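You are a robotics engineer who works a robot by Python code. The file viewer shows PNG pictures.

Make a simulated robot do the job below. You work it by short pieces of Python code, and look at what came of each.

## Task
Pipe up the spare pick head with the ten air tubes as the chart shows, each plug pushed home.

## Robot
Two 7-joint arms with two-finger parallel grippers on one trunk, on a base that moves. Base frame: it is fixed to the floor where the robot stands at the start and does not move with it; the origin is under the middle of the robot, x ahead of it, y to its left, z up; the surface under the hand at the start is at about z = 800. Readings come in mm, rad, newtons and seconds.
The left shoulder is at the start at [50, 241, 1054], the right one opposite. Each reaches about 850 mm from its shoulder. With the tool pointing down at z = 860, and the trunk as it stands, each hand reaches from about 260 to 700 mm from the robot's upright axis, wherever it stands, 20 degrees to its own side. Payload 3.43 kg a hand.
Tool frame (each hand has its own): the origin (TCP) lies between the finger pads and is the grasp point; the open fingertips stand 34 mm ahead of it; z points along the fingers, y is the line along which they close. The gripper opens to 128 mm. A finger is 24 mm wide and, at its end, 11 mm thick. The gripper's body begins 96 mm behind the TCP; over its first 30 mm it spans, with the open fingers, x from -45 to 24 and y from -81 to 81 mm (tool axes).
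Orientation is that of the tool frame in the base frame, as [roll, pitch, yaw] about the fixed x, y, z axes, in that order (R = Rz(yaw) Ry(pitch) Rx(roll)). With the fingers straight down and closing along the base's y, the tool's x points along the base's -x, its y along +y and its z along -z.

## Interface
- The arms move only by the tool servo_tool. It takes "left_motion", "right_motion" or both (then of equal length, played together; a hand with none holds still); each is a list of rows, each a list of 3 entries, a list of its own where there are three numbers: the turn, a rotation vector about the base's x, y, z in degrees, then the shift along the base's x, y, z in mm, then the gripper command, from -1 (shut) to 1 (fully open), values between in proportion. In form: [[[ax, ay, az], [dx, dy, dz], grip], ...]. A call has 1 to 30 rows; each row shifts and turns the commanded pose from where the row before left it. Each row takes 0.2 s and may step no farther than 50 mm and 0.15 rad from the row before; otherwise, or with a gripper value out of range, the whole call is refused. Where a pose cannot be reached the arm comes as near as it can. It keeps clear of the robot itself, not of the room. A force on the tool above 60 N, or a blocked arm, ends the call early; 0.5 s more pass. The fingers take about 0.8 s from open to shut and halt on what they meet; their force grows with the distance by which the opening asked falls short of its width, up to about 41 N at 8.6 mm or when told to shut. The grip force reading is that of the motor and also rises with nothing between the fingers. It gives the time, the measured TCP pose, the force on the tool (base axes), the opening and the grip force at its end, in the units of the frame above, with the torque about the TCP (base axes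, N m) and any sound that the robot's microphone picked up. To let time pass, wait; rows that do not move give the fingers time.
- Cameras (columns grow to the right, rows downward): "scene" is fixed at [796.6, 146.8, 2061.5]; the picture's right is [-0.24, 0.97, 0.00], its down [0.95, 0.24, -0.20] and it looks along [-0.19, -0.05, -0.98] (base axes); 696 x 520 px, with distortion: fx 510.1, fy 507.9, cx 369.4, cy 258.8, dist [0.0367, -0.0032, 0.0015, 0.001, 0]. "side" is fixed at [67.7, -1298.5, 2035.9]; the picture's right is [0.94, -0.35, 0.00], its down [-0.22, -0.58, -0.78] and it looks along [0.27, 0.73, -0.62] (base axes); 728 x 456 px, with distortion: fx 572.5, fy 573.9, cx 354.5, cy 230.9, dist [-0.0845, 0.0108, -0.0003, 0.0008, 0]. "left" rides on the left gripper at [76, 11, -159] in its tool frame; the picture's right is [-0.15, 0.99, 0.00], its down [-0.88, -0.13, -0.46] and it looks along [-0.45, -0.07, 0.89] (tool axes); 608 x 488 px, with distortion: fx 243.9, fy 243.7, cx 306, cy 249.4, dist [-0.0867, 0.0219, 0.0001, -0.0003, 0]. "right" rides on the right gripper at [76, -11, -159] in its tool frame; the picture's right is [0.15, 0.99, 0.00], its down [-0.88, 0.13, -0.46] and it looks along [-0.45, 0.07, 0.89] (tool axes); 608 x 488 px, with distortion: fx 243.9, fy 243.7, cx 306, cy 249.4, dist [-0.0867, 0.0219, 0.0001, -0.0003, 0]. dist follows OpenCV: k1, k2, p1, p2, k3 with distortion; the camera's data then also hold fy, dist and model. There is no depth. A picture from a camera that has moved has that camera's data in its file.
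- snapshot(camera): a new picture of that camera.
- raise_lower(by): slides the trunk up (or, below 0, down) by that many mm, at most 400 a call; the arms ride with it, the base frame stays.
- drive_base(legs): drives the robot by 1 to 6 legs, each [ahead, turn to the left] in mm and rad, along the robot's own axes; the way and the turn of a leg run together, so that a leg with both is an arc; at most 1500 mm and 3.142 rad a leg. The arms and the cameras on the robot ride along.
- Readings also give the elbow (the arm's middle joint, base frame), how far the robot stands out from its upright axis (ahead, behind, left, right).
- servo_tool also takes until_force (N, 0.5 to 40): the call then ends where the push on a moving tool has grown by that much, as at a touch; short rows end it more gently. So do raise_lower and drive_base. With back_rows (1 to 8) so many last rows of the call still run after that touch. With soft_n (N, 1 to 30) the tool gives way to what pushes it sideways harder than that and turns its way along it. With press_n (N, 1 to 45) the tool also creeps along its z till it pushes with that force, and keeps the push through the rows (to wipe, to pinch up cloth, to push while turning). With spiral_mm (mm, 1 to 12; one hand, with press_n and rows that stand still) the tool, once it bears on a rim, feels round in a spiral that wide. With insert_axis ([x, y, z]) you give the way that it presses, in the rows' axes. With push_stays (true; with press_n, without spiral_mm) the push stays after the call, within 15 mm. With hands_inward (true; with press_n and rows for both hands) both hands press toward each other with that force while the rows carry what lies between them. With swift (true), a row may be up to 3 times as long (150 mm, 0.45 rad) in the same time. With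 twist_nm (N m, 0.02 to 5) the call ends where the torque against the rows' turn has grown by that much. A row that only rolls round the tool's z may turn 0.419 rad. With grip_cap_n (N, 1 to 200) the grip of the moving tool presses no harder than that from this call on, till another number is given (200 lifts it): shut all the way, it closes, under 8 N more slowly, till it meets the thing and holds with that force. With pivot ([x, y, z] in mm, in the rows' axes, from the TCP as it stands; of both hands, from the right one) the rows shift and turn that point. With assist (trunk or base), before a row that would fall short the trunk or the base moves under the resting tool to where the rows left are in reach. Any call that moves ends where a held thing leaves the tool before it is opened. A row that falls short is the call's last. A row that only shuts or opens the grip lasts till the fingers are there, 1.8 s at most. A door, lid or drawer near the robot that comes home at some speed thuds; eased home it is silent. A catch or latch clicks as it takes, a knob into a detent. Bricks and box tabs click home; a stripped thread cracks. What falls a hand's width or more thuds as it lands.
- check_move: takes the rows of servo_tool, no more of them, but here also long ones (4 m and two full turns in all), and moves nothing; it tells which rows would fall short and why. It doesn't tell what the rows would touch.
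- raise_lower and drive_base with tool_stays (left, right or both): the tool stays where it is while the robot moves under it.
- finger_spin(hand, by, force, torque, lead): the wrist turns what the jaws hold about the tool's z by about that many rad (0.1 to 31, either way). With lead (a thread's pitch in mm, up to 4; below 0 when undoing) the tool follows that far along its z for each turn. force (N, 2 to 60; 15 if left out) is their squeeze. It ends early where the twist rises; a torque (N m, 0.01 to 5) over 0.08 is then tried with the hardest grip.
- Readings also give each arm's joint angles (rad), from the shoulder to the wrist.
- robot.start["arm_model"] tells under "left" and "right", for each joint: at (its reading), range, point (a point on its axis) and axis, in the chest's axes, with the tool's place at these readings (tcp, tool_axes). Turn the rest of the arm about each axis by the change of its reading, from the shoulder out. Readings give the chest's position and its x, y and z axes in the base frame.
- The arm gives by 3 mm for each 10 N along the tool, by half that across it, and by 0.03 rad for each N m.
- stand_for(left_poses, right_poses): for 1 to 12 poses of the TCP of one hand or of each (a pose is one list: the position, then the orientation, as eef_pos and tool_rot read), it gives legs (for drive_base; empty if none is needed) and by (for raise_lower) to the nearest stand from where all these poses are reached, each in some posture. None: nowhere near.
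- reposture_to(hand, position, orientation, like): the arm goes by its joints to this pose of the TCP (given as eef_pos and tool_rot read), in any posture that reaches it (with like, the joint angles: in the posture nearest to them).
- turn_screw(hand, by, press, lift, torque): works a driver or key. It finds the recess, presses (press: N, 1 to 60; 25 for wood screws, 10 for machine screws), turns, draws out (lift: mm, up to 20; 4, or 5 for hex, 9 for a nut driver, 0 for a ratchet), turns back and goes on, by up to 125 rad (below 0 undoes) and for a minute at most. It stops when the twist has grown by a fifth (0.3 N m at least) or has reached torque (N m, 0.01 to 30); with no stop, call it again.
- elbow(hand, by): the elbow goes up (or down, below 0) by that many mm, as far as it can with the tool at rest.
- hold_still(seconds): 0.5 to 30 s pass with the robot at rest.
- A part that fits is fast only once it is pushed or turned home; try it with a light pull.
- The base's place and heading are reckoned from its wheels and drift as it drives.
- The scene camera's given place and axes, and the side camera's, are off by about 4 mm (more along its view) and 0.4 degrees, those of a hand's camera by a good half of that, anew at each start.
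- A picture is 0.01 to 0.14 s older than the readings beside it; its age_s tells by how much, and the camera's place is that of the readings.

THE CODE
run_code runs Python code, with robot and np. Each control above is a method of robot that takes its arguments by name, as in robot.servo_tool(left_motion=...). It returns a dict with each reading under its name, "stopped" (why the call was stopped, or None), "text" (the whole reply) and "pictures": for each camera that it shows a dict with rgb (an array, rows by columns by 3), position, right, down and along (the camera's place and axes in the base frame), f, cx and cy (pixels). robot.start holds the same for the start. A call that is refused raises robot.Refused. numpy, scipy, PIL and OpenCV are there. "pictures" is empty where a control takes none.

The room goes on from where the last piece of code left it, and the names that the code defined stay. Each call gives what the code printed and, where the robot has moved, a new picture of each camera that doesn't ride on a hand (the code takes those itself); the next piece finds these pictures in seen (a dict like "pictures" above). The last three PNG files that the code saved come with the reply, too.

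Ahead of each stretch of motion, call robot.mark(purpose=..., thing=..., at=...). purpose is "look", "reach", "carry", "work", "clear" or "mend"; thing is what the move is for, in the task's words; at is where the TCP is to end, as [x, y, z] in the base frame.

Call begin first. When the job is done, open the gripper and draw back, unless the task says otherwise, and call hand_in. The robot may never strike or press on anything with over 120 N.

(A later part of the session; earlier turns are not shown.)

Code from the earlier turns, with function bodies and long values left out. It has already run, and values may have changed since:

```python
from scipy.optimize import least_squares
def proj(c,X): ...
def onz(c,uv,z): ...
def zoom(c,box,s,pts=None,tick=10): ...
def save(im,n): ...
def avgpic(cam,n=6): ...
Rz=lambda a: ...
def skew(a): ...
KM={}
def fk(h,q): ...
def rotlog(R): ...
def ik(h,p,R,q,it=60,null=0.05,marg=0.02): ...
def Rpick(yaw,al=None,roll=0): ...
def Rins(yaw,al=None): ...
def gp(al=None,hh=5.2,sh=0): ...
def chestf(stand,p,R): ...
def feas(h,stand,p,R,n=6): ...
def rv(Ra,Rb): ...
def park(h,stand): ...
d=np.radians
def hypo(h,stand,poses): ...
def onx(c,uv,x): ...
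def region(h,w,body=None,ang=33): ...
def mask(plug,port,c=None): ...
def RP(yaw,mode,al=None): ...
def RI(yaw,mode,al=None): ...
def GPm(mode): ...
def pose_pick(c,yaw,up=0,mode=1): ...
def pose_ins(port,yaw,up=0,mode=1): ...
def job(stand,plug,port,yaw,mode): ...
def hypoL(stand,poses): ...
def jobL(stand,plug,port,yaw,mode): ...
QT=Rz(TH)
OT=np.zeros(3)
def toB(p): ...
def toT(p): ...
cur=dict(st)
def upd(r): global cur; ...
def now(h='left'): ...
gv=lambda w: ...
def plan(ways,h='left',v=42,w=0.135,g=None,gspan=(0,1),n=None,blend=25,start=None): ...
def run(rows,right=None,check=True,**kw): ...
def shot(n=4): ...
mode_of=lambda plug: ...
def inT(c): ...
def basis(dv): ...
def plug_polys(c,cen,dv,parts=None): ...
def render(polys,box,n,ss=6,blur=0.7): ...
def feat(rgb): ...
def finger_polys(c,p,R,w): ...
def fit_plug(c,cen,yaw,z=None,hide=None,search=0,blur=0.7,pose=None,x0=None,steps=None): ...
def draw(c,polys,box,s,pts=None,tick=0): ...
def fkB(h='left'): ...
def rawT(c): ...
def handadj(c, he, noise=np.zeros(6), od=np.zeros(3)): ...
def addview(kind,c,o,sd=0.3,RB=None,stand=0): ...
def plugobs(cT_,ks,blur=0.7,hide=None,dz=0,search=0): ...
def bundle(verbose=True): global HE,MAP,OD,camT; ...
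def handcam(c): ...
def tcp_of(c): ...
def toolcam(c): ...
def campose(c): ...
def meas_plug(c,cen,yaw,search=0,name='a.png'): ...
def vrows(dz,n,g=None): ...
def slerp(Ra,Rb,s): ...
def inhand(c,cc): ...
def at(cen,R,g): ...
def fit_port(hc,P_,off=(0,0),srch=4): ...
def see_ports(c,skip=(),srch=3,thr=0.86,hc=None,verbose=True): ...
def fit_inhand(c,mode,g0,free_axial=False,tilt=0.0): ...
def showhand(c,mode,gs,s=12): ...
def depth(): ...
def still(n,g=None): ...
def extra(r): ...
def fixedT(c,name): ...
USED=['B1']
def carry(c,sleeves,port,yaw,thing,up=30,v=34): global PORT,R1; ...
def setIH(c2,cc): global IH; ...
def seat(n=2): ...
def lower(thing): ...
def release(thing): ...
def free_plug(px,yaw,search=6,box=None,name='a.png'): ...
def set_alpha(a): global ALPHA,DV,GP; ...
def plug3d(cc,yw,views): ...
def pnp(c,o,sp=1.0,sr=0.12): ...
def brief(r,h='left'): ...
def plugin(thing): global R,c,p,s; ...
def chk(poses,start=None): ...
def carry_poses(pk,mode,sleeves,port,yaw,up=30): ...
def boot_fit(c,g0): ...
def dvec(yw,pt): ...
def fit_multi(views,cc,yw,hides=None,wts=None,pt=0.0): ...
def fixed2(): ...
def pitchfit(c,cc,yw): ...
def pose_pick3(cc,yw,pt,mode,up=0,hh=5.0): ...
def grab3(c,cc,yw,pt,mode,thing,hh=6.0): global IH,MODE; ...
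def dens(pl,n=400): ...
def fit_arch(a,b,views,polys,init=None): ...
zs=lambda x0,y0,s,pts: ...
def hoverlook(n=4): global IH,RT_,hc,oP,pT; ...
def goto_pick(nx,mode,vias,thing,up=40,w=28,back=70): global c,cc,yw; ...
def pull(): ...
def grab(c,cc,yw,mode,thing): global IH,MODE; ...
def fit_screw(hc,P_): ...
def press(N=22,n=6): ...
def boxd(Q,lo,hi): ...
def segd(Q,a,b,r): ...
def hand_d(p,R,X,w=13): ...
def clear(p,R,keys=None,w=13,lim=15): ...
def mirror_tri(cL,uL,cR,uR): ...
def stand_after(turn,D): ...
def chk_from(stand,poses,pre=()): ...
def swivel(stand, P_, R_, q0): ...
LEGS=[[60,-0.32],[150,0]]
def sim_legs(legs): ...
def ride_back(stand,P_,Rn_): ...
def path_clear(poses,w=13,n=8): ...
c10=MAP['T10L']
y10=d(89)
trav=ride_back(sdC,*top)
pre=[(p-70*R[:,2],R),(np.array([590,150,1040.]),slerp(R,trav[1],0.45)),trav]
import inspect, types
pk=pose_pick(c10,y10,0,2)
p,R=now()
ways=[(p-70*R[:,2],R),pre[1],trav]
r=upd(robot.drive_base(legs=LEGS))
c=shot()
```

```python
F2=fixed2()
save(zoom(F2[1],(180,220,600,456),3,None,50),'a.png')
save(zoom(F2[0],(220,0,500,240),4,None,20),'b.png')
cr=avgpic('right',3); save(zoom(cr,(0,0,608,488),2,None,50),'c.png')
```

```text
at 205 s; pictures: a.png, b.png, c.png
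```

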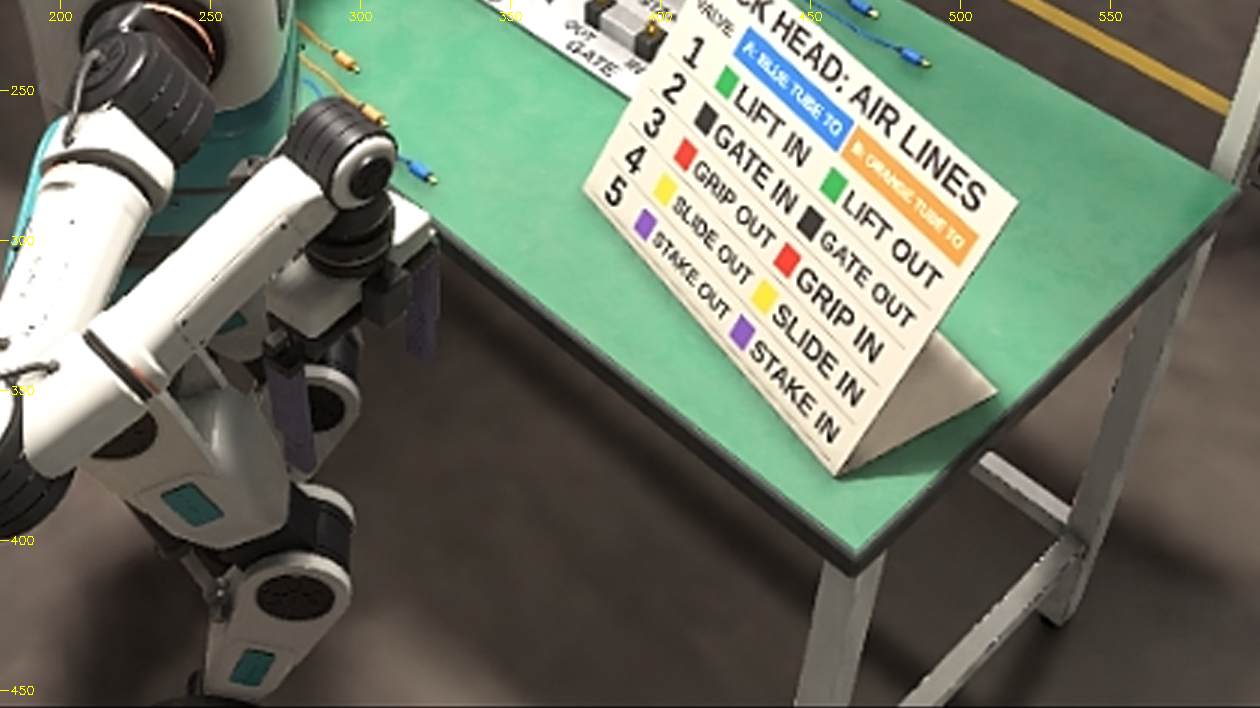

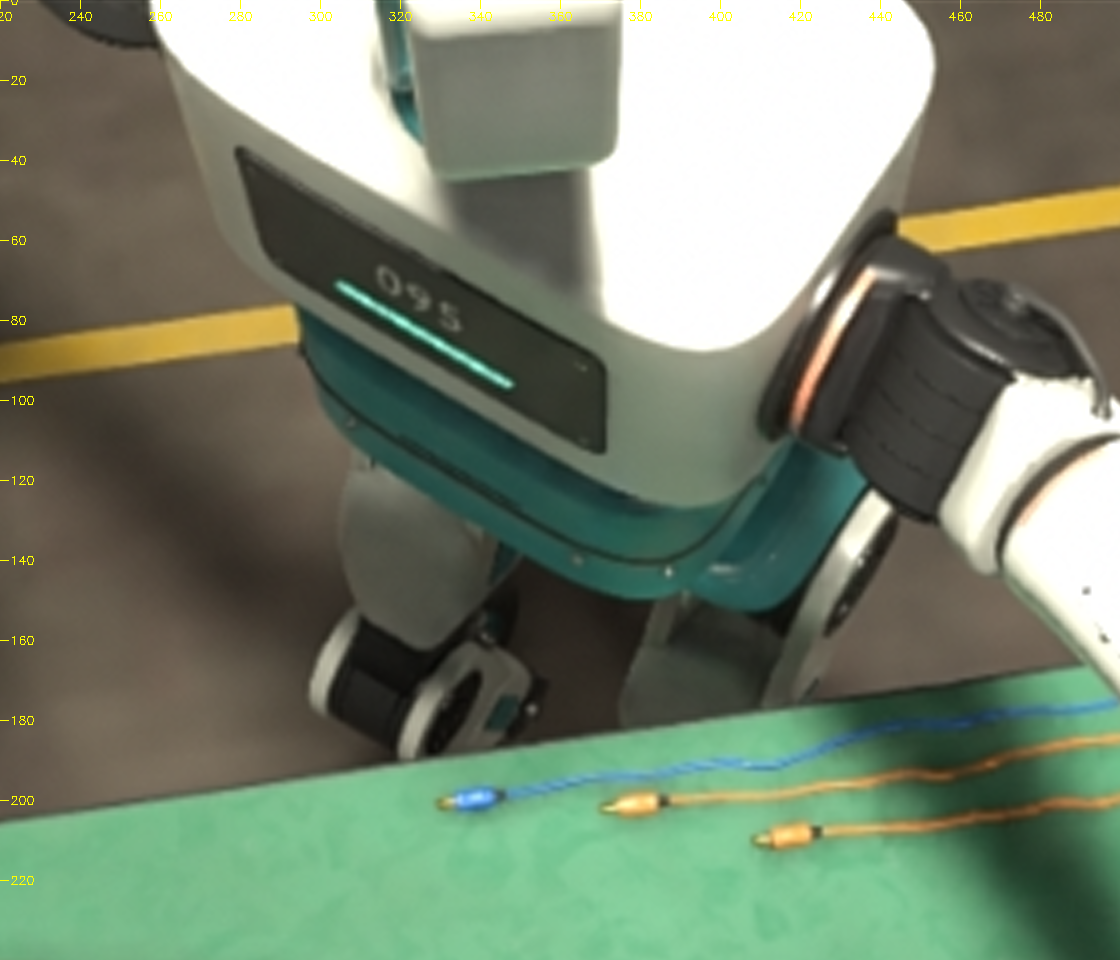

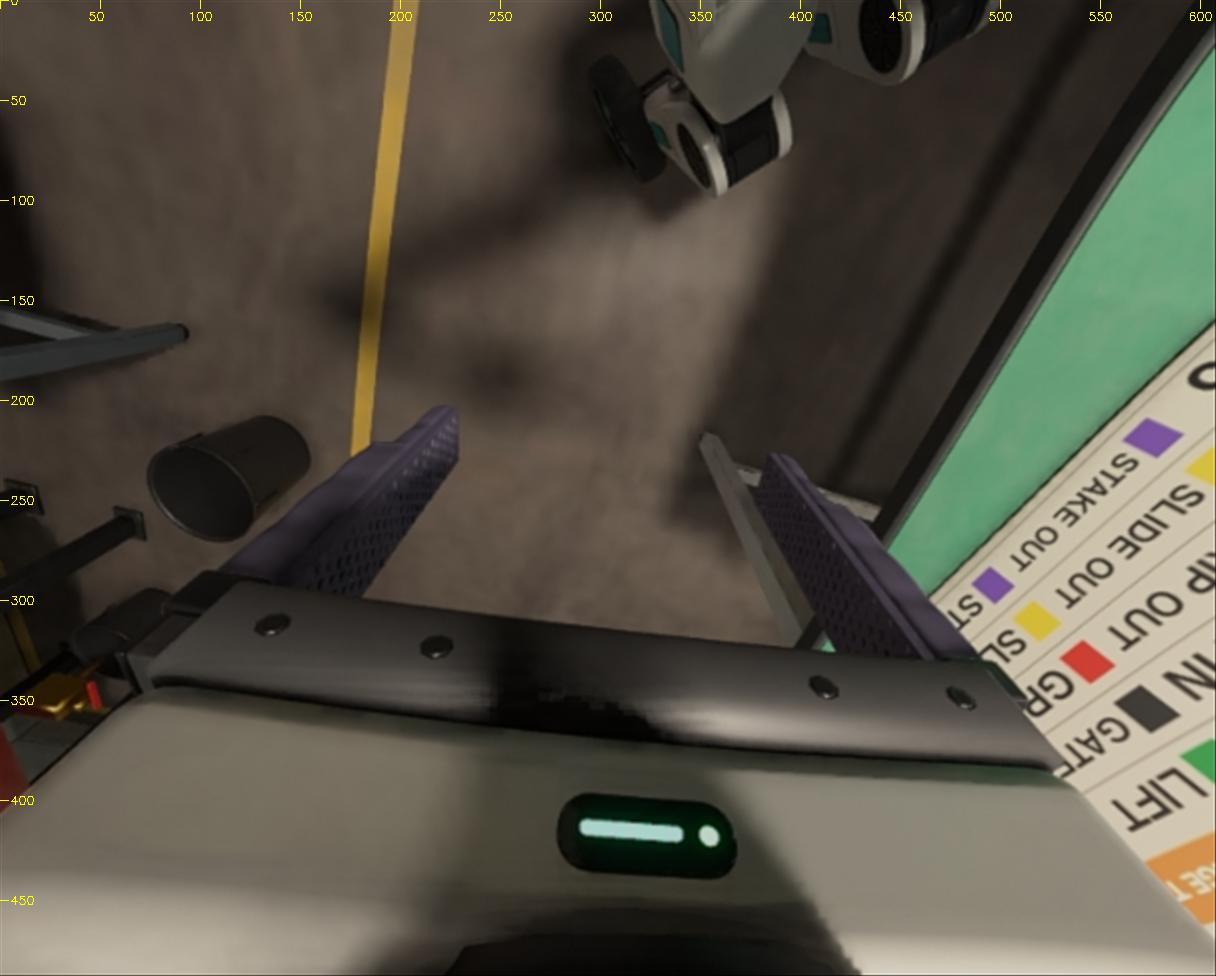

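```python
crT=inT(cr)
def tri2(obs):
    A=np.zeros((3,3));b=np.zeros(3)
    for c_,u in obs:
        q=onz(c_,u,0)[0]-c_['position']; q/=np.linalg.norm(q); M=np.eye(3)-np.outer(q,q); A+=M; b+=M@c_['position']
    x=np.linalg.solve(A,b); return x,[np.round(proj(c_,x)[0]-u,1).tolist() for c_,u in obs]
sd=sim_legs([]); loc=lambda P_: (Rz(-sd[2])@(P_-[sd[0],sd[1],0])).round()
for nm,ob in (('R knee outer hub',[(F2[1],(278.3,418.5)),(crT,(346.5,78))]),('L knee inner hub',[(F2[1],(288,355)),(crT,(440,18))])):
    x,e=tri2(ob); print(nm,x.round(),loc(x),e)
for nm,u in (('L hip hub',(432,143)),('pelvis screw L',(387,142.5)),('pelvis front',(380,150)),('pelvis corner',(410,152)),('L thigh',(400,175))):
    print(nm,[(z,onz(F2[0],u,z)[0].round().tolist()[:2],loc(onz(F2[0],u,z)[0]).tolist()[:2]) for z in (500,600,700,800,900)])
for u in ((221,363),(241,388)):
    print(u,[(z,loc(onz(F2[1],u,z)[0]).tolist()[:2]) for z in (500,550,600,650,700,750)])
print([ (k,v) for k,v in robot.start.items() if k in('stands out','trunk travel left (down, up)','chest position')])
m=KM['left']; q=np.array(cur['left_joint angles']); 
for q4 in (0.035,0.2,0.4,0.6,0.8,1.0):
    q[3]=q4; x,Rr,ps,As=fk('left',q); print(q4,np.linalg.norm(ps[5]-ps[1]).round(),np.linalg.norm(ps[5]-x).round())
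save(zoom(F2[1],(130,100,350,456),3,None,20),'a.png')
```

```text
R knee outer hub [ 105. -294.  431.] [ 111. -185.  431.] [[-0.4, 0.1], [0.3, 0.5]]
L knee inner hub [ 283. -107.  431.] [119.  73. 431.] [[-2.0, 0.5], [1.7, 2.6]]
L hip hub [(500, [137.0, 128.0], [-146.0, 151.0]), (600, [180.0, 109.0], [-102.0, 165.0]), (700, [222.0, 89.0], [-57.0, 178.0]), (800, [264.0, 70.0], [-13.0, 192.0]), (900, [306.0, 50.0], [31.0, 205.0])]
pelvis screw L [(500, [113.0, -17.0], [-68.0, 27.0]), (600, [157.0, -27.0], [-28.0, 49.0]), (700, [201.0, -37.0], [11.0, 70.0]), (800, [244.0, -47.0], [50.0, 92.0]), (900, [288.0, -57.0], [90.0, 113.0])]
pelvis front [(500, [136.0, -43.0], [-33.0, 22.0]), (600, [178.0, -52.0], [4.0, 44.0]), (700, [220.0, -60.0], [41.0, 66.0]), (800, [262.0, -69.0], [78.0, 88.0]), (900, [304.0, -77.0], [115.0, 109.0])]
pelvis corner [(500, [157.0, 52.0], [-80.0, 108.0]), (600, [198.0, 37.0], [-40.0, 124.0]), (700, [239.0, 23.0], [-0.0, 140.0]), (800, [280.0, 8.0], [40.0, 157.0]), (900, [321.0, -6.0], [80.0, 173.0])]
L thigh [(500, [230.0, 7.0], [4.0, 123.0]), (600, [266.0, -4.0], [39.0, 138.0]), (700, [303.0, -16.0], [73.0, 154.0]), (800, [339.0, -28.0], [108.0, 169.0]), (900, [375.0, -40.0], [143.0, 184.0])]
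(221, 363) [(500, [-89.0, -14.0]), (550, [-75.0, -54.0]), (600, [-62.0, -94.0]), (650, [-48.0, -134.0]), (700, [-34.0, -174.0]), (750, [-21.0, -214.0])]
(241, 388) [(500, [-8.0, -116.0]), (550, [3.0, -153.0]), (600, [14.0, -189.0]), (650, [25.0, -226.0]), (700, [36.0, -263.0]), (750, [47.0, -300.0])]
[('trunk travel left (down, up)', [-225.0, 176.0]), ('stands out', [417.0, 280.0, 570.0, 307.0]), ('chest position', [-0.6, 0.2, 1054.1])]
0.035 611.0 236.0
0.2 611.0 236.0
0.4 606.0 236.0
0.6 595.0 236.0
0.8 577.0 236.0
1.0 555.0 236.0
at 205 s; pictures: a.png
```

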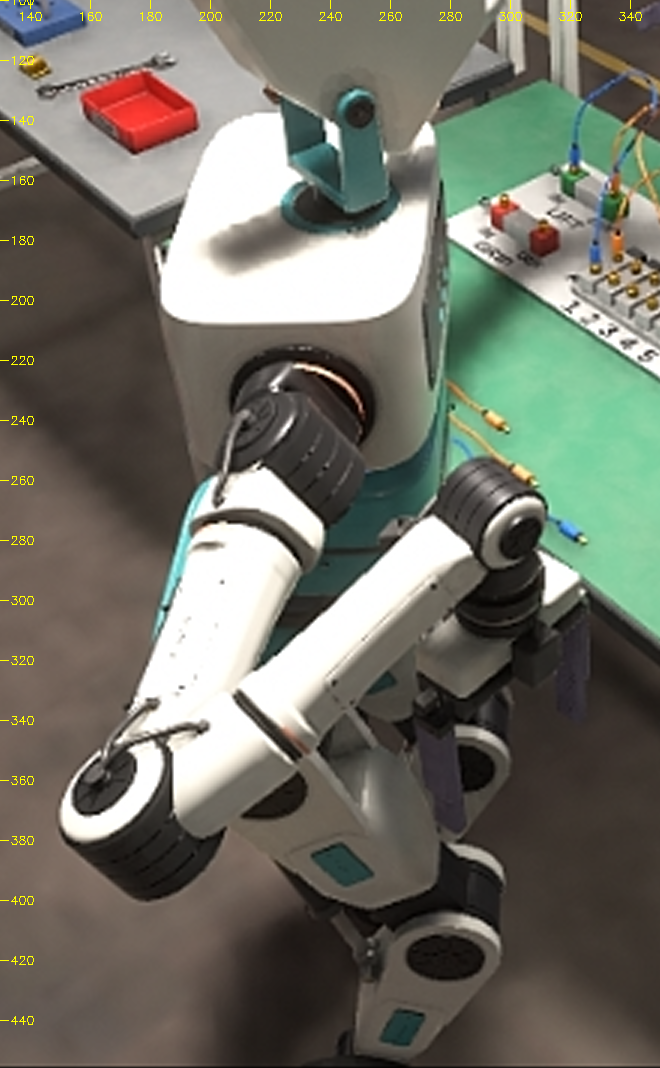

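```python
sd=sim_legs([])
def best_post(stand,P_,R_,q0):
    b=swivel(stand,P_,R_,np.array(q0,float))
    if b is None: return None
    mg,q,el=b; return round(mg,2),q.round(2).tolist(),(Rz(stand[2])@el+[stand[0],stand[1],stand[3]]).round().tolist()
qc=cur['left_joint angles']
for hd_ in (-41.8,-60,-70,-78):
  for Zc in (1172,1120):
    s_=(sd[0],sd[1],d(hd_),Zc); print('heading',hd_,'Z',Zc)
    for al in (35,42):
        set_alpha(al)
        print('  a',al,'T10L',best_post(s_,*pose_pick(c10,y10,0,2),qc))
        for yaw_ in (120,130,140): print('     SO',yaw_,best_post(s_,*pose_ins(MAP['SLIDE_OUT'],d(yaw_),0,2),qc))
set_alpha(35)
```

```text
heading -41.8 Z 1172
  a 35 T10L None
     SO 120 (np.float64(0.23), [1.54, 0.66, -2.29, 0.38, 1.89, -1.78, -0.68], [651.0, 28.0, 1152.0])
     SO 130 None
     SO 140 None
  a 42 T10L None
     SO 120 None
     SO 130 None
     SO 140 None
heading -41.8 Z 1120
  a 35 T10L None
     SO 120 (np.float64(0.17), [1.71, 0.69, -2.39, 0.49, 1.91, -1.84, -0.65], [653.0, 40.0, 1139.0])
     SO 130 None
     SO 140 None
  a 42 T10L None
     SO 120 None
     SO 130 None
     SO 140 None
heading -60 Z 1172
  a 35 T10L (np.float64(0.27), [1.14, 0.99, -2.05, 0.3, 1.41, -1.48, 2.07], [677.0, -23.0, 1085.0])
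     SO 120 (np.float64(0.24), [1.84, 1.35, -2.32, 0.95, 1.64, -1.77, -0.47], [680.0, 74.0, 1181.0])
     SO 130 (np.float64(0.23), [1.76, 1.28, -2.34, 0.75, 1.79, -1.78, -0.44], [685.0, 53.0, 1177.0])
     SO 140 (np.float64(0.19), [1.61, 1.2, -2.32, 0.51, 1.96, -1.81, -0.45], [688.0, 29.0, 1164.0])
  a 42 T10L (np.float64(0.49), [1.13, 1.16, -1.74, 0.53, 1.21, -1.51, 2.1], [682.0, 22.0, 1108.0])
     SO 120 (np.float64(0.21), [1.68, 1.22, -2.32, 0.78, 1.71, -1.8, -0.53], [688.0, 33.0, 1172.0])
     SO 130 (np.float64(0.17), [1.53, 1.11, -2.35, 0.46, 1.92, -1.84, -0.58], [689.0, -0.0, 1152.0])
     SO 140 None
heading -60 Z 1120
  a 35 T10L (np.float64(0.41), [1.39, 1.16, -2.1, 0.61, 1.26, -1.6, 2.14], [687.0, 16.0, 1085.0])
     SO 120 (np.float64(0.11), [2.12, 1.38, -2.44, 1.0, 1.57, -1.9, -0.47], [675.0, 87.0, 1144.0])
     SO 130 (np.float64(0.1), [2.0, 1.32, -2.41, 0.81, 1.7, -1.9, -0.43], [681.0, 67.0, 1144.0])
     SO 140 (np.float64(0.09), [1.87, 1.25, -2.42, 0.59, 1.86, -1.92, -0.42], [686.0, 44.0, 1139.0])
  a 42 T10L (np.float64(0.43), [1.48, 1.26, -2.09, 0.71, 1.28, -1.57, 2.13], [686.0, 44.0, 1100.0])
     SO 120 (np.float64(0.1), [1.95, 1.25, -2.47, 0.85, 1.67, -1.9, -0.52], [685.0, 47.0, 1146.0])
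     SO 130 (np.float64(0.08), [1.79, 1.16, -2.46, 0.58, 1.84, -1.93, -0.55], [689.0, 18.0, 1134.0])
     SO 140 None
heading -70 Z 1172
  a 35 T10L (np.float64(0.54), [0.9, 1.32, -1.72, 0.57, 1.31, -1.47, 2.17], [692.0, -13.0, 1111.0])
     SO 120 (np.float64(0.61), [-0.51, 1.94, -0.64, 1.05, 2.24, -1.4, -0.61], [687.0, -5.0, 1251.0])
     SO 130 (np.float64(0.49), [-0.64, 1.87, -0.5, 0.86, 2.31, -1.52, -0.57], [692.0, -3.0, 1227.0])
     SO 140 (np.float64(0.18), [1.82, 1.54, -2.35, 0.65, 1.75, -1.83, -0.43], [689.0, 34.0, 1165.0])
  a 42 T10L (np.float64(0.61), [1.08, 1.43, -1.92, 0.68, 1.43, -1.4, 2.16], [693.0, 9.0, 1137.0])
     SO 120 (np.float64(0.16), [1.91, 1.56, -2.38, 0.91, 1.52, -1.85, -0.52], [688.0, 40.0, 1164.0])
     SO 130 (np.float64(0.18), [1.67, 1.44, -2.34, 0.65, 1.77, -1.82, -0.53], [695.0, 7.0, 1163.0])
     SO 140 (np.float64(0.08), [1.12, 1.25, -1.84, 0.13, 1.81, -1.93, -0.69], [695.0, -44.0, 1116.0])
heading -70 Z 1120
  a 35 T10L (np.float64(0.44), [1.34, 1.46, -2.06, 0.77, 1.25, -1.56, 2.18], [693.0, 13.0, 1099.0])
     SO 120 (np.float64(0.54), [-0.35, 2.03, -0.77, 1.09, 2.26, -1.47, -0.64], [676.0, -1.0, 1232.0])
     SO 130 None
     SO 140 (np.float64(0.34), [-0.66, 1.93, -0.62, 0.72, 2.52, -1.66, -0.58], [691.0, -14.0, 1187.0])
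  a 42 T10L (np.float64(0.46), [1.47, 1.55, -2.07, 0.83, 1.24, -1.55, 2.14], [688.0, 39.0, 1108.0])
     SO 120 None
     SO 130 None
     SO 140 (np.float64(0.04), [1.77, 1.37, -2.51, 0.41, 1.89, -1.96, -0.58], [698.0, -13.0, 1119.0])
heading -78 Z 1172
  a 35 T10L (np.float64(0.58), [-0.12, 1.44, -0.72, 0.62, 1.3, -1.42, 2.16], [692.0, -25.0, 1116.0])
     SO 120 (np.float64(0.64), [0.05, 1.9, -1.24, 1.06, 2.23, -1.37, -0.65], [686.0, -21.0, 1254.0])
     SO 130 (np.float64(0.52), [0.04, 1.82, -1.24, 0.88, 2.3, -1.48, -0.62], [691.0, -21.0, 1230.0])
     SO 140 (np.float64(0.41), [-0.14, 1.73, -1.14, 0.66, 2.45, -1.6, -0.6], [697.0, -29.0, 1202.0])
  a 42 T10L (np.float64(0.17), [2.78, 2.06, -2.39, 0.71, 0.21, -1.66, 1.84], [659.0, 10.0, 1042.0])
     SO 120 (np.float64(0.56), [-0.4, 1.85, -0.93, 0.94, 2.3, -1.44, -0.68], [696.0, -55.0, 1231.0])
     SO 130 (np.float64(0.42), [-0.69, 1.76, -0.69, 0.68, 2.42, -1.59, -0.69], [701.0, -56.0, 1197.0])
     SO 140 (np.float64(0.12), [0.72, 1.42, -1.74, 0.15, 2.09, -1.88, -0.74], [697.0, -59.0, 1119.0])
heading -78 Z 1120
  a 35 T10L (np.float64(0.18), [2.78, 2.05, -2.36, 0.8, 0.07, -1.8, 1.81], [661.0, 10.0, 994.0])
     SO 120 (np.float64(0.56), [0.08, 2.01, -1.25, 1.11, 2.24, -1.44, -0.68], [674.0, -17.0, 1234.0])
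     SO 130 (np.float64(0.48), [0.01, 1.94, -1.24, 0.93, 2.36, -1.53, -0.66], [683.0, -24.0, 1214.0])
     SO 140 (np.float64(0.37), [-0.09, 1.85, -1.22, 0.72, 2.5, -1.64, -0.63], [691.0, -31.0, 1188.0])
  a 42 T10L (np.float64(0.81), [-0.32, 1.76, -1.0, 0.85, 1.92, -1.2, 2.11], [698.0, -39.0, 1156.0])
     SO 120 None
     SO 130 (np.float64(0.38), [-0.44, 1.88, -0.99, 0.77, 2.48, -1.61, -0.73], [695.0, -61.0, 1185.0])
     SO 140 (np.float64(0.21), [-0.88, 1.76, -0.69, 0.43, 2.65, -1.8, -0.74], [701.0, -60.0, 1137.0])
at 205 s; pictures: none, as the robot has not moved
```

```python
robot.mark(purpose='reach',thing='third blue air tube, left plug',at=toB(pk[0]).tolist())
r=upd(robot.drive_base(legs=[[0,-0.39]],tool_stays='left')); brief(r); print(r['stopped'],r['robot x, y, heading'],sim_legs([]))
```

```text
stop:  | T [ 873.6  175.6 1100.7] F [ 0.3 -0.   0.1] w 28.2 q [ 2.33  1.07 -2.56  1.2   1.2  -2.01  2.11] elb [ 629.  158. 1268.] t 206.0 {'stops so far': 1, 'cut short': 'leg 1'}
None [166.8, -21.1, -0.365] (np.float64(145.64455369553747), np.float64(-83.99472589887836), np.float64(-0.7622882619082232), 1171.8)
at 206 s; pictures: scene, side
```

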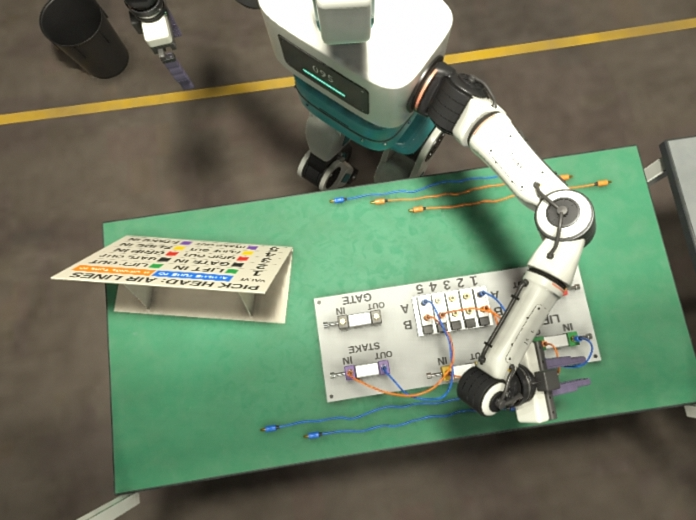

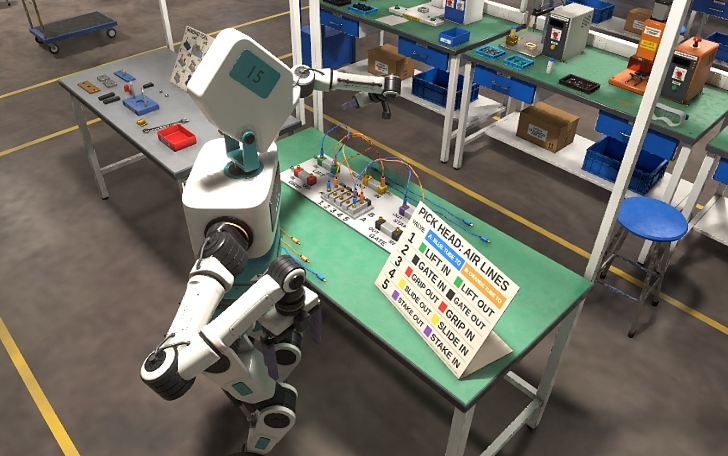

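```python
print(r['text'][-700:])
```

```text
.1
left_joint angles: [2.325, 1.066, -2.557, 1.204, 1.203, -2.012, 2.108]
left_elbow: [518.6, 388.6, 1268.3]
right_eef_pos: [236.2, -449.7, 1008.6]
right_tool_rot: [3.141, 0.0, 2.074]
right_contact_force: [-0.4, 0.3, 0.7]
right_ft_torque: [0.0, 0.01, 0.02]
right_grip_width: 128.1
right_gripper_force: 0.1
right_joint angles: [2.107, 1.859, -1.667, 2.51, -1.311, 1.934, -1.735]
right_elbow: [-32.7, -522.6, 1134.2]
trunk travel left (down, up): [-342.0, 59.0]
robot x, y, heading: [166.8, -21.1, -0.365]
stands out: [523.0, 280.0, 731.0, 607.0]
chest position: [170.0, -20.4, 1171.8]
chest axes: [[0.9336, -0.3584, 0.0], [0.3584, 0.9336, 0.0001], [-0.0001, 0.0, 1.0]]
stops so far: 1
cut short: leg 1
at 206 s; pictures: none, as the robot has not moved
```

```python
sd=sim_legs([])
def ride(stand,P_,R_):
    pc,Rc=chestf(sim_legs([]),P_,R_); return Rz(stand[2])@pc+[stand[0],stand[1],stand[3]],Rz(stand[2])@Rc
for turn in (-0.28,-0.35,-0.42):
  for dz in (0,-25):
    s_=sim_legs([[0,turn]]); s_=(s_[0],s_[1],s_[2],s_[3]+dz); p0_,R0_=ride(s_,*now())
    for al in (35,39):
        set_alpha(al); pk=pose_pick(c10,y10,0,2)
        dn=[(np.array([945,60,1040.]),slerp(R0_,pk[1],0.7)),(pk[0]+[3,0,110],pk[1]),(pk[0]+[0,0,40],pk[1])]
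        for yaw_ in (130,138):
            SLx=[([955,130,900],0),([950,100,1010],.05),([940,30,1035],.45),([910,30,1000],.75),([872,62,925],1)]
            cp=carry_poses(pk,2,SLx,'SLIDE_OUT',yaw_,up=24)
            print(turn,dz,al,yaw_,p0_.round(),chk_from(s_,dn+cp)[:230])
set_alpha(35)
```

```text
-0.28 0 35 130 [ 917.  -36. 1101.] ok
-0.28 0 35 138 [ 917.  -36. 1101.] ok
-0.28 0 39 130 [ 917.  -36. 1101.] ok
-0.28 0 39 138 [ 917.  -36. 1101.] row 8, 9 (row 8: joint 6 at its end; short by 6.0 mm and 0.122 rad
-0.28 -25 35 130 [ 917.  -36. 1076.] ok
-0.28 -25 35 138 [ 917.  -36. 1076.] ok
-0.28 -25 39 130 [ 917.  -36. 1076.] ok
-0.28 -25 39 138 [ 917.  -36. 1076.] row 8, 9 (row 8: joint 6 at its end; short by 14.0 mm and 0.244 rad
-0.35 0 35 130 [ 918.  -90. 1101.] row 1 (row 1: joint 3, 6 at its end; short by 133.0 mm and 0.209 rad
-0.35 0 35 138 [ 918.  -90. 1101.] row 1 (row 1: joint 3, 6 at its end; short by 133.0 mm and 0.209 rad
-0.35 0 39 130 [ 918.  -90. 1101.] ok
-0.35 0 39 138 [ 918.  -90. 1101.] row 9 (row 9: joint 6 at its end; short by 35.0 mm and 0.244 rad
-0.35 -25 35 130 [ 918.  -90. 1076.] row 1 (row 1: joint 3, 6 at its end; short by 146.0 mm and 0.244 rad
-0.35 -25 35 138 [ 918.  -90. 1076.] row 1 (row 1: joint 3, 6 at its end; short by 146.0 mm and 0.244 rad
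-0.35 -25 39 130 [ 918.  -90. 1076.] row 1 (row 1: joint 3, 6 at its end; short by 137.0 mm and 0.227 rad
-0.35 -25 39 138 [ 918.  -90. 1076.] row 1, 9 (row 1: joint 3, 6 at its end; short by 137.0 mm and 0.227 rad
-0.42 0 35 130 [ 916. -144. 1101.] row 1, 2, 7, 8 (row 1: joint 3, 6 at its end; short by 204.0 mm and 0.297 rad
-0.42 0 35 138 [ 916. -144. 1101.] row 1, 2, 7 (row 1: joint 3, 6 at its end; short by 204.0 mm and 0.297 rad
-0.42 0 39 130 [ 916. -144. 1101.] row 1, 2, 6, 7 (row 1: joint 3, 6 at its end; short by 204.0 mm and 0.297 rad
-0.42 0 39 138 [ 916. -144. 1101.] row 1, 2, 6, 7 (row 1: joint 3, 6 at its end; short by 204.0 mm and 0.297 rad
-0.42 -25 35 130 [ 916. -144. 1076.] row 1, 2, 6, 7, 8, 9, 10, 11 (row 1: joint 3, 6 at its end; short by 204.0 mm and 0.297 rad
-0.42 -25 35 138 [ 916. -144. 1076.] row 1, 2, 6, 7, 8, 9, 10 (row 1: joint 3, 6 at its end; short by 204.0 mm and 0.297 rad
-0.42 -25 39 130 [ 916. -144. 1076.] row 1, 2, 6, 7 (row 1: joint 3, 6 at its end; short by 204.0 mm and 0.297 rad
-0.42 -25 39 138 [ 916. -144. 1076.] row 1, 2, 6, 9 (row 1: joint 3, 6 at its end; short by 204.0 mm and 0.297 rad
at 206 s; pictures: scene, side
```

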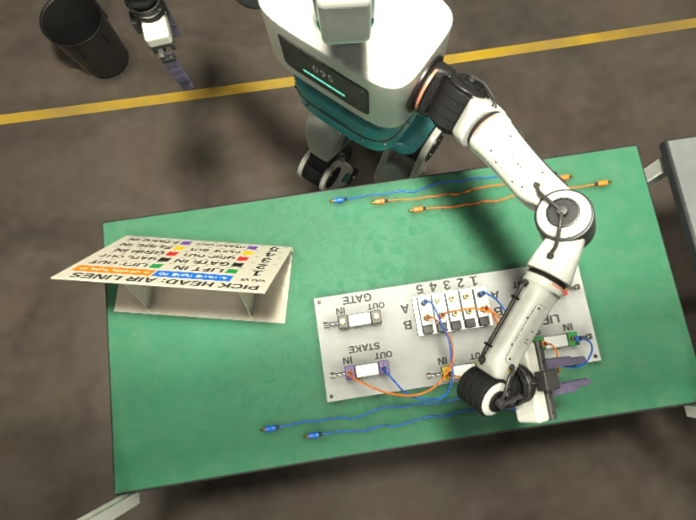

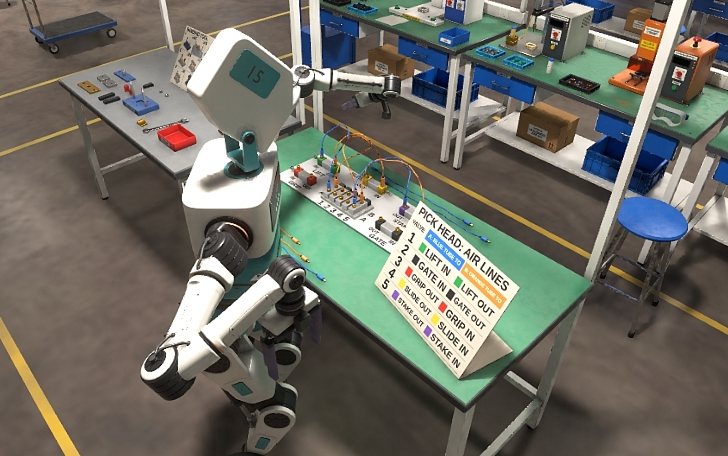

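```python
r=upd(robot.drive_base(legs=[[0,-0.295]])); brief(r); print(r['stopped'],r['robot x, y, heading'],sim_legs([]))
c=shot(); save(zoom(c,(0,0,608,330),2,None,50),'a.png')
```

```text
stop: stopped in leg 1: the robot was blocked (the scanner: something stands | T [ 890.1  119.8 1099.9] F [-0.4  0.6 -0.2] w 28.2 q [ 2.33  1.07 -2.56  1.2   1.2  -2.01  2.11] elb [ 646.  123. 1268.] t 208.8 {'stops so far': 2}
stopped in leg 1: the robot was blocked (the scanner: something stands in the base's way); the commanded pose is now the measured one [166.9, -21.4, -0.438] (np.float64(145.62068928499463), np.float64(-84.31005190463976), np.float64(-0.8352882619082231), 1171.8)
at 209 s; pictures: scene, side, a.png
```

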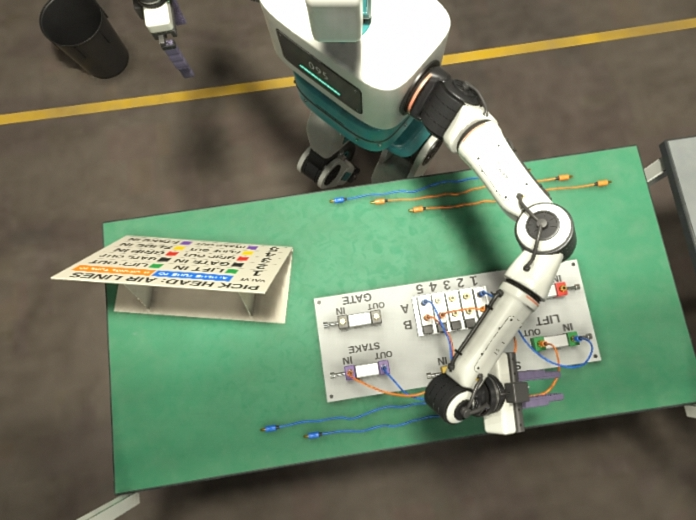

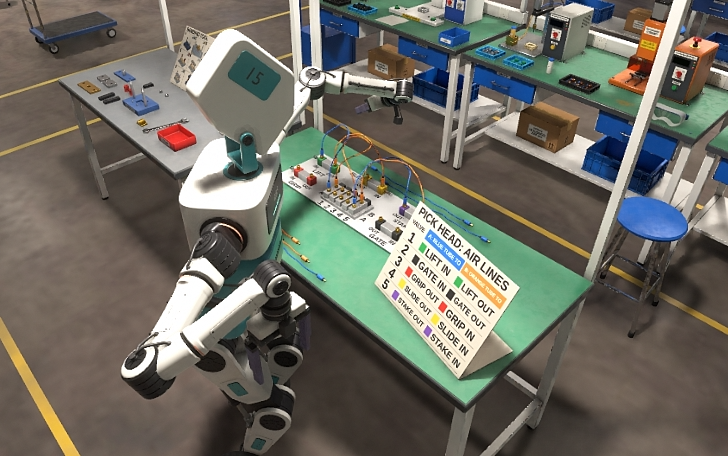

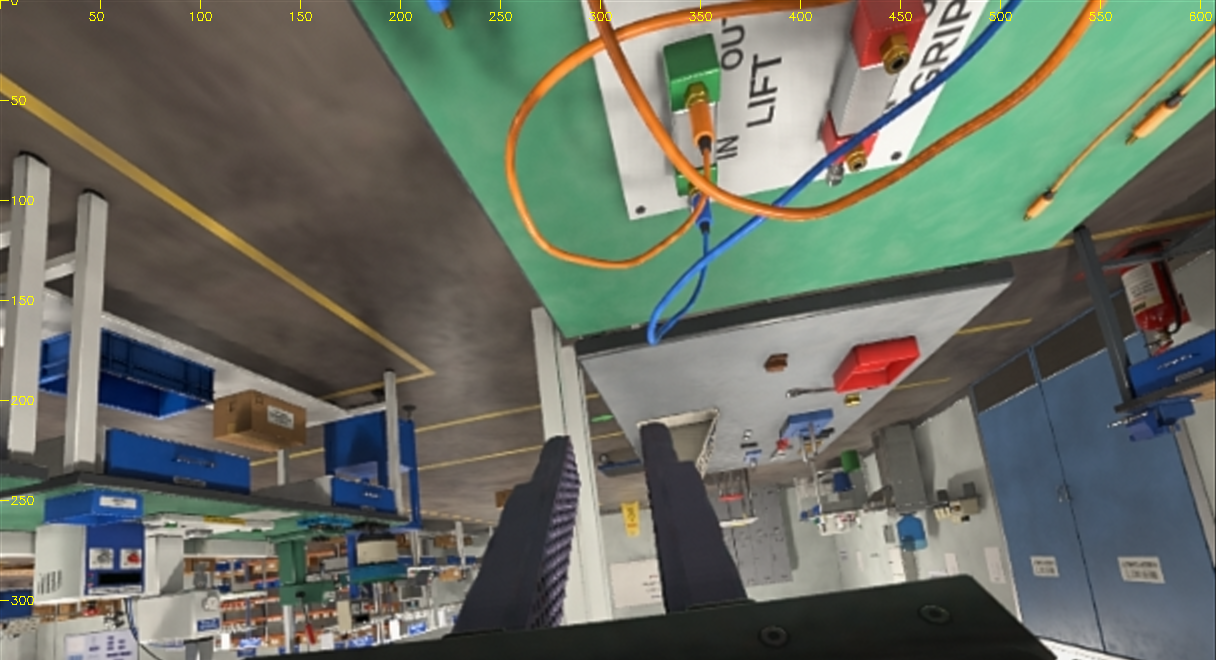

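```python
USED=list(dict.fromkeys(USED)); print(USED)
hc=handcam(c)
o=see_ports(c,skip=USED,srch=6)
for k in ('sFL','sNL'):
    q=fit_screw(hc,MAP[k]); print(k,q,proj(hc,MAP[k])[0])
    if q is not None: o[k]=q
pts=np.array([proj(hc,MAP[k])[0] for k in ['sFL','sNL','GRIP_IN','GRIP_OUT','LIFT_OUT','LIFT_IN','T3L','T2L','T10L']])
save(zoom(c,(200,0,608,140),3,pts,20),'a.png'); print(o)
```

```text
['B1', 'LIFT_OUT', 'SLIDE_IN', 'B4', 'STAKE_IN', 'B5', 'A1', 'LIFT_IN', 'STAKE_OUT', 'A5']
{'GRIP_OUT': ([-0.9, -4.6], np.float64(0.97)), 'GRIP_IN': ([-1.6, -2.6], np.float64(0.94))}
sFL [322.08 108.45] [323.29 107.78]
sNL None [449.83  80.53]
{'GRIP_OUT': array([448.84,  31.74]), 'GRIP_IN': array([428.63,  82.72]), 'sFL': array([322.08, 108.45])}
at 209 s; pictures: a.png
```

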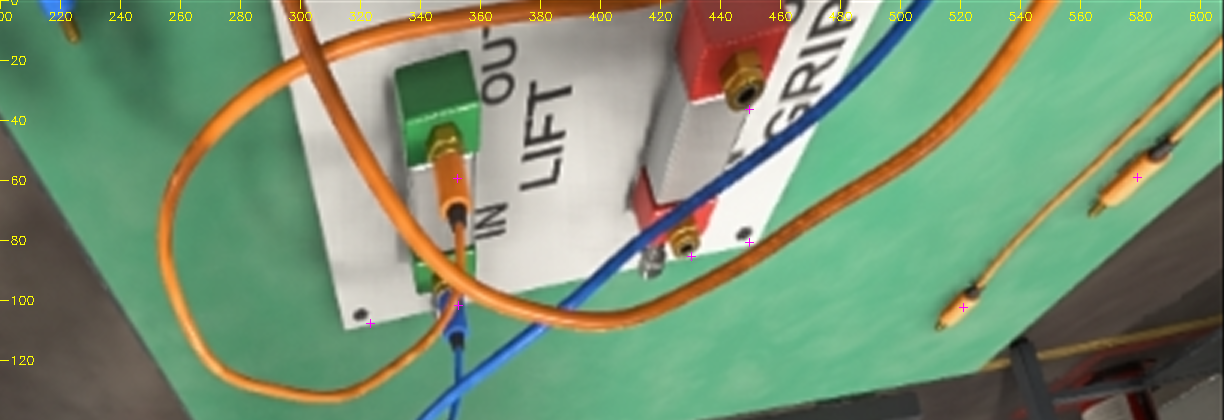

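```python
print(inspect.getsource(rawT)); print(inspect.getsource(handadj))
def rereg(c,o,apply=True,sth=0.5,sxy=8):
    global QT,OT
    hc=handcam(c); a=toT(np.r_[cur['robot x, y, heading'][:2],0]); ks=list(o); U=np.array([o[k] for k in ks]); X=np.array([MAP[k] for k in ks])
    def f(x):
        Xb=(X-a-[x[0],x[1],0])@Rz(d(x[2]))+a+[0,0,x[3]]
        return np.r_[((proj(hc,Xb)-U)/0.4).ravel(),x[:2]/sxy,x[2]/sth,x[3]/1.0]
    s=least_squares(f,np.zeros(4),loss='soft_l1'); x=s.x; p=campose(c)[0]
    print('drift',x.round(2),'at tool',(Rz(d(x[2]))@(p-a)+a+[x[0],x[1],0]-p).round(1),'res px',(s.fun[:2*len(ks)]*0.4).round(1))
    if apply:
        Qn=QT@Rz(-d(x[2])); OT=OT+QT@a-Qn@(a+[x[0],x[1],0]); QT=Qn
o['sFL']=fit_screw(hc,onz(hc,(320.2,104.8),813.1)[0]); q=fit_screw(hc,onz(hc,(448,78),813.1)[0]); o['sNL']=q if q is not None else np.array([448,78.]); print(o)
rereg(c,o); print(now()[0],sim_legs([]))
```

```text
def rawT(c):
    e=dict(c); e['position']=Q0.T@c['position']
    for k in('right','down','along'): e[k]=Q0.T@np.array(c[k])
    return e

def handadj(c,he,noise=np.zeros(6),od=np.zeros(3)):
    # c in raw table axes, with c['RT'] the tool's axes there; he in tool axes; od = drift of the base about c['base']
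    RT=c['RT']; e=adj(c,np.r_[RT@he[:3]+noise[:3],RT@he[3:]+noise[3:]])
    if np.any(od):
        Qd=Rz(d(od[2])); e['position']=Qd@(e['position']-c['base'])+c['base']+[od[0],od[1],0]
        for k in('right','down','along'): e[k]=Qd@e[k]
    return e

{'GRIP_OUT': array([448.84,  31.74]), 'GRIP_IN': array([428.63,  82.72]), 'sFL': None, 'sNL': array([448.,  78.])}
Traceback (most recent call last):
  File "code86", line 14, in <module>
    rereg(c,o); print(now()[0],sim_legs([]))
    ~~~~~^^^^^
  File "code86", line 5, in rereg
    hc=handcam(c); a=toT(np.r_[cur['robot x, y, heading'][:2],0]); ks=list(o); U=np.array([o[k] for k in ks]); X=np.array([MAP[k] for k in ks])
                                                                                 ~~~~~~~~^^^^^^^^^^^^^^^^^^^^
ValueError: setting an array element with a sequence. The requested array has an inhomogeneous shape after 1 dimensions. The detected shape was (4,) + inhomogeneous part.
at 209 s; pictures: none, as the robot has not moved
```

```python
o['sFL']=np.array([320.2,104.9])
rereg(c,o); print(now()[0],sim_legs([]))
hc=handcam(c)
pts=np.array([proj(hc,MAP[k])[0] for k in ['sFL','sNL','GRIP_IN','GRIP_OUT','LIFT_OUT','LIFT_IN','T3L','T2L']]+[proj(hc,MAP['T10L']+[0,23,0])[0]])
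save(zoom(c,(200,0,608,140),3,pts,20),'a.png')
def pk_off(cc,yw,dl,off,up=0,mode=2):
    return pose_pick(np.array(cc)+[-off,0,0],yw-d(dl),up,mode)
sd=sim_legs([])
for dz in (-15,-30,-45):
    s_=(sd[0],sd[1],sd[2],sd[3]+dz); p0_,R0_=ride(s_,*now())
    for al,dl,off in ((35,7,6),(37,7,5),(37,9,4)):
        set_alpha(al); pk=pk_off(c10,y10,dl,off)
        dn=[(pk[0]+[0,0,190],slerp(R0_,pk[1],0.7)),(pk[0]+[0,0,110],pk[1]),(pk[0]+[0,0,40],pk[1])]
        for yaw_ in (120,126):
            SLx=[([945,130,900],0),([940,100,1010],.05),([930,30,1035],.45),([905,30,1000],.75),([872,62,925],1)]
            cp=carry_poses(pk,2,SLx,'SLIDE_OUT',yaw_,up=24)
            print(dz,al,dl,yaw_,chk_from(s_,dn+cp)[:200])
        print('    ',path_clear(dn+[pk],32))
set_alpha(35)
```

```text
drift [-0.1   0.54  0.61 -0.44] at tool [-2.3  8.5 -0. ] res px [-0.1 -0.1 -0.  -0.2 -0.   0.3  0.2  0.3]
[ 887.77  128.32 1099.9 ] (np.float64(145.5157723211842), np.float64(-83.76911528087022), np.float64(-0.8352882619082231), 1171.8)
-15 35 7 120 ok
-15 35 7 126 row 9 (row 9: the arm is stretched; short by 16.0 mm and 0.122 rad
     {(0, 'B1'): ('fing', -1), (0, 'A5'): ('cam', -2), (0, 'B5'): ('cam', 5), (1, 'B1'): ('fing', 0), (1, 'B4'): ('body', -10), (1, 'B5'): ('neck', 1), (1, 'A5'): ('cam', -11), (2, 'B4'): ('body', -10), (2, 'B5'): ('neck', -16), (2, 'A5'): ('neck', -28)}
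-15 37 7 120 ok
-15 37 7 126 row 8, 9 (row 8: the arm is stretched; short by 6.0 mm and 0.122 rad
     {(0, 'B1'): ('fing', -1), (0, 'A5'): ('cam', 4), (1, 'B1'): ('fing', 0), (1, 'B4'): ('body', -9), (1, 'B5'): ('cam', 5), (1, 'A5'): ('cam', -10), (2, 'B4'): ('body', -9), (2, 'B5'): ('neck', -12), (2, 'A5'): ('neck', -23)}
-15 37 9 120 ok
-15 37 9 126 row 8, 9 (row 8: the arm is stretched; short by 3.0 mm and 0.07 rad
     {(0, 'B1'): ('fing', -2), (0, 'B5'): ('cam', 4), (0, 'A5'): ('cam', 1), (1, 'B1'): ('fing', 0), (1, 'B4'): ('body', -13), (1, 'B5'): ('cam', 0), (1, 'A5'): ('cam', -16), (2, 'B4'): ('body', -13), (2, 'B5'): ('neck', -18), (2, 'A5'): ('neck', -27)}
-30 35 7 120 ok
-30 35 7 126 row 9 (row 9: joint 4, 6 at its end; short by 16.0 mm and 0.14 rad
     {(0, 'B1'): ('fing', -1), (0, 'A5'): ('cam', -2), (0, 'B5'): ('cam', 5), (1, 'B1'): ('fing', 0), (1, 'B4'): ('body', -10), (1, 'B5'): ('neck', 1), (1, 'A5'): ('cam', -11), (2, 'B4'): ('body', -10), (2, 'B5'): ('neck', -16), (2, 'A5'): ('neck', -28)}
-30 37 7 120 ok
-30 37 7 126 row 8, 9 (row 8: the arm is stretched; short by 9.0 mm and 0.192 rad
     {(0, 'B1'): ('fing', -1), (0, 'A5'): ('cam', 4), (1, 'B1'): ('fing', 0), (1, 'B4'): ('body', -9), (1, 'B5'): ('cam', 5), (1, 'A5'): ('cam', -10), (2, 'B4'): ('body', -9), (2, 'B5'): ('neck', -12), (2, 'A5'): ('neck', -23)}
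-30 37 9 120 ok
-30 37 9 126 row 8, 9 (row 8: the arm is stretched; short by 5.0 mm and 0.122 rad
     {(0, 'B1'): ('fing', -2), (0, 'B5'): ('cam', 4), (0, 'A5'): ('cam', 1), (1, 'B1'): ('fing', 0), (1, 'B4'): ('body', -13), (1, 'B5'): ('cam', 0), (1, 'A5'): ('cam', -16), (2, 'B4'): ('body', -13), (2, 'B5'): ('neck', -18), (2, 'A5'): ('neck', -27)}
-45 35 7 120 ok
-45 35 7 126 row 9 (row 9: joint 4, 6 at its end; short by 54.0 mm and 0.401 rad
     {(0, 'B1'): ('fing', -1), (0, 'A5'): ('cam', -2), (0, 'B5'): ('cam', 5), (1, 'B1'): ('fing', 0), (1, 'B4'): ('body', -10), (1, 'B5'): ('neck', 1), (1, 'A5'): ('cam', -11), (2, 'B4'): ('body', -10), (2, 'B5'): ('neck', -16), (2, 'A5'): ('neck', -28)}
-45 37 7 120 ok
-45 37 7 126 row 8, 9 (row 8: joint 6 at its end; short by 12.0 mm and 0.244 rad
     {(0, 'B1'): ('fing', -1), (0, 'A5'): ('cam', 4), (1, 'B1'): ('fing', 0), (1, 'B4'): ('body', -9), (1, 'B5'): ('cam', 5), (1, 'A5'): ('cam', -10), (2, 'B4'): ('body', -9), (2, 'B5'): ('neck', -12), (2, 'A5'): ('neck', -23)}
-45 37 9 120 ok
-45 37 9 126 row 8, 9 (row 8: the arm is stretched; short by 9.0 mm and 0.192 rad
     {(0, 'B1'): ('fing', -2), (0, 'B5'): ('cam', 4), (0, 'A5'): ('cam', 1), (1, 'B1'): ('fing', 0), (1, 'B4'): ('body', -13), (1, 'B5'): ('cam', 0), (1, 'A5'): ('cam', -16), (2, 'B4'): ('body', -13), (2, 'B5'): ('neck', -18), (2, 'A5'): ('neck', -27)}
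at 209 s; pictures: scene, side, a.png
```

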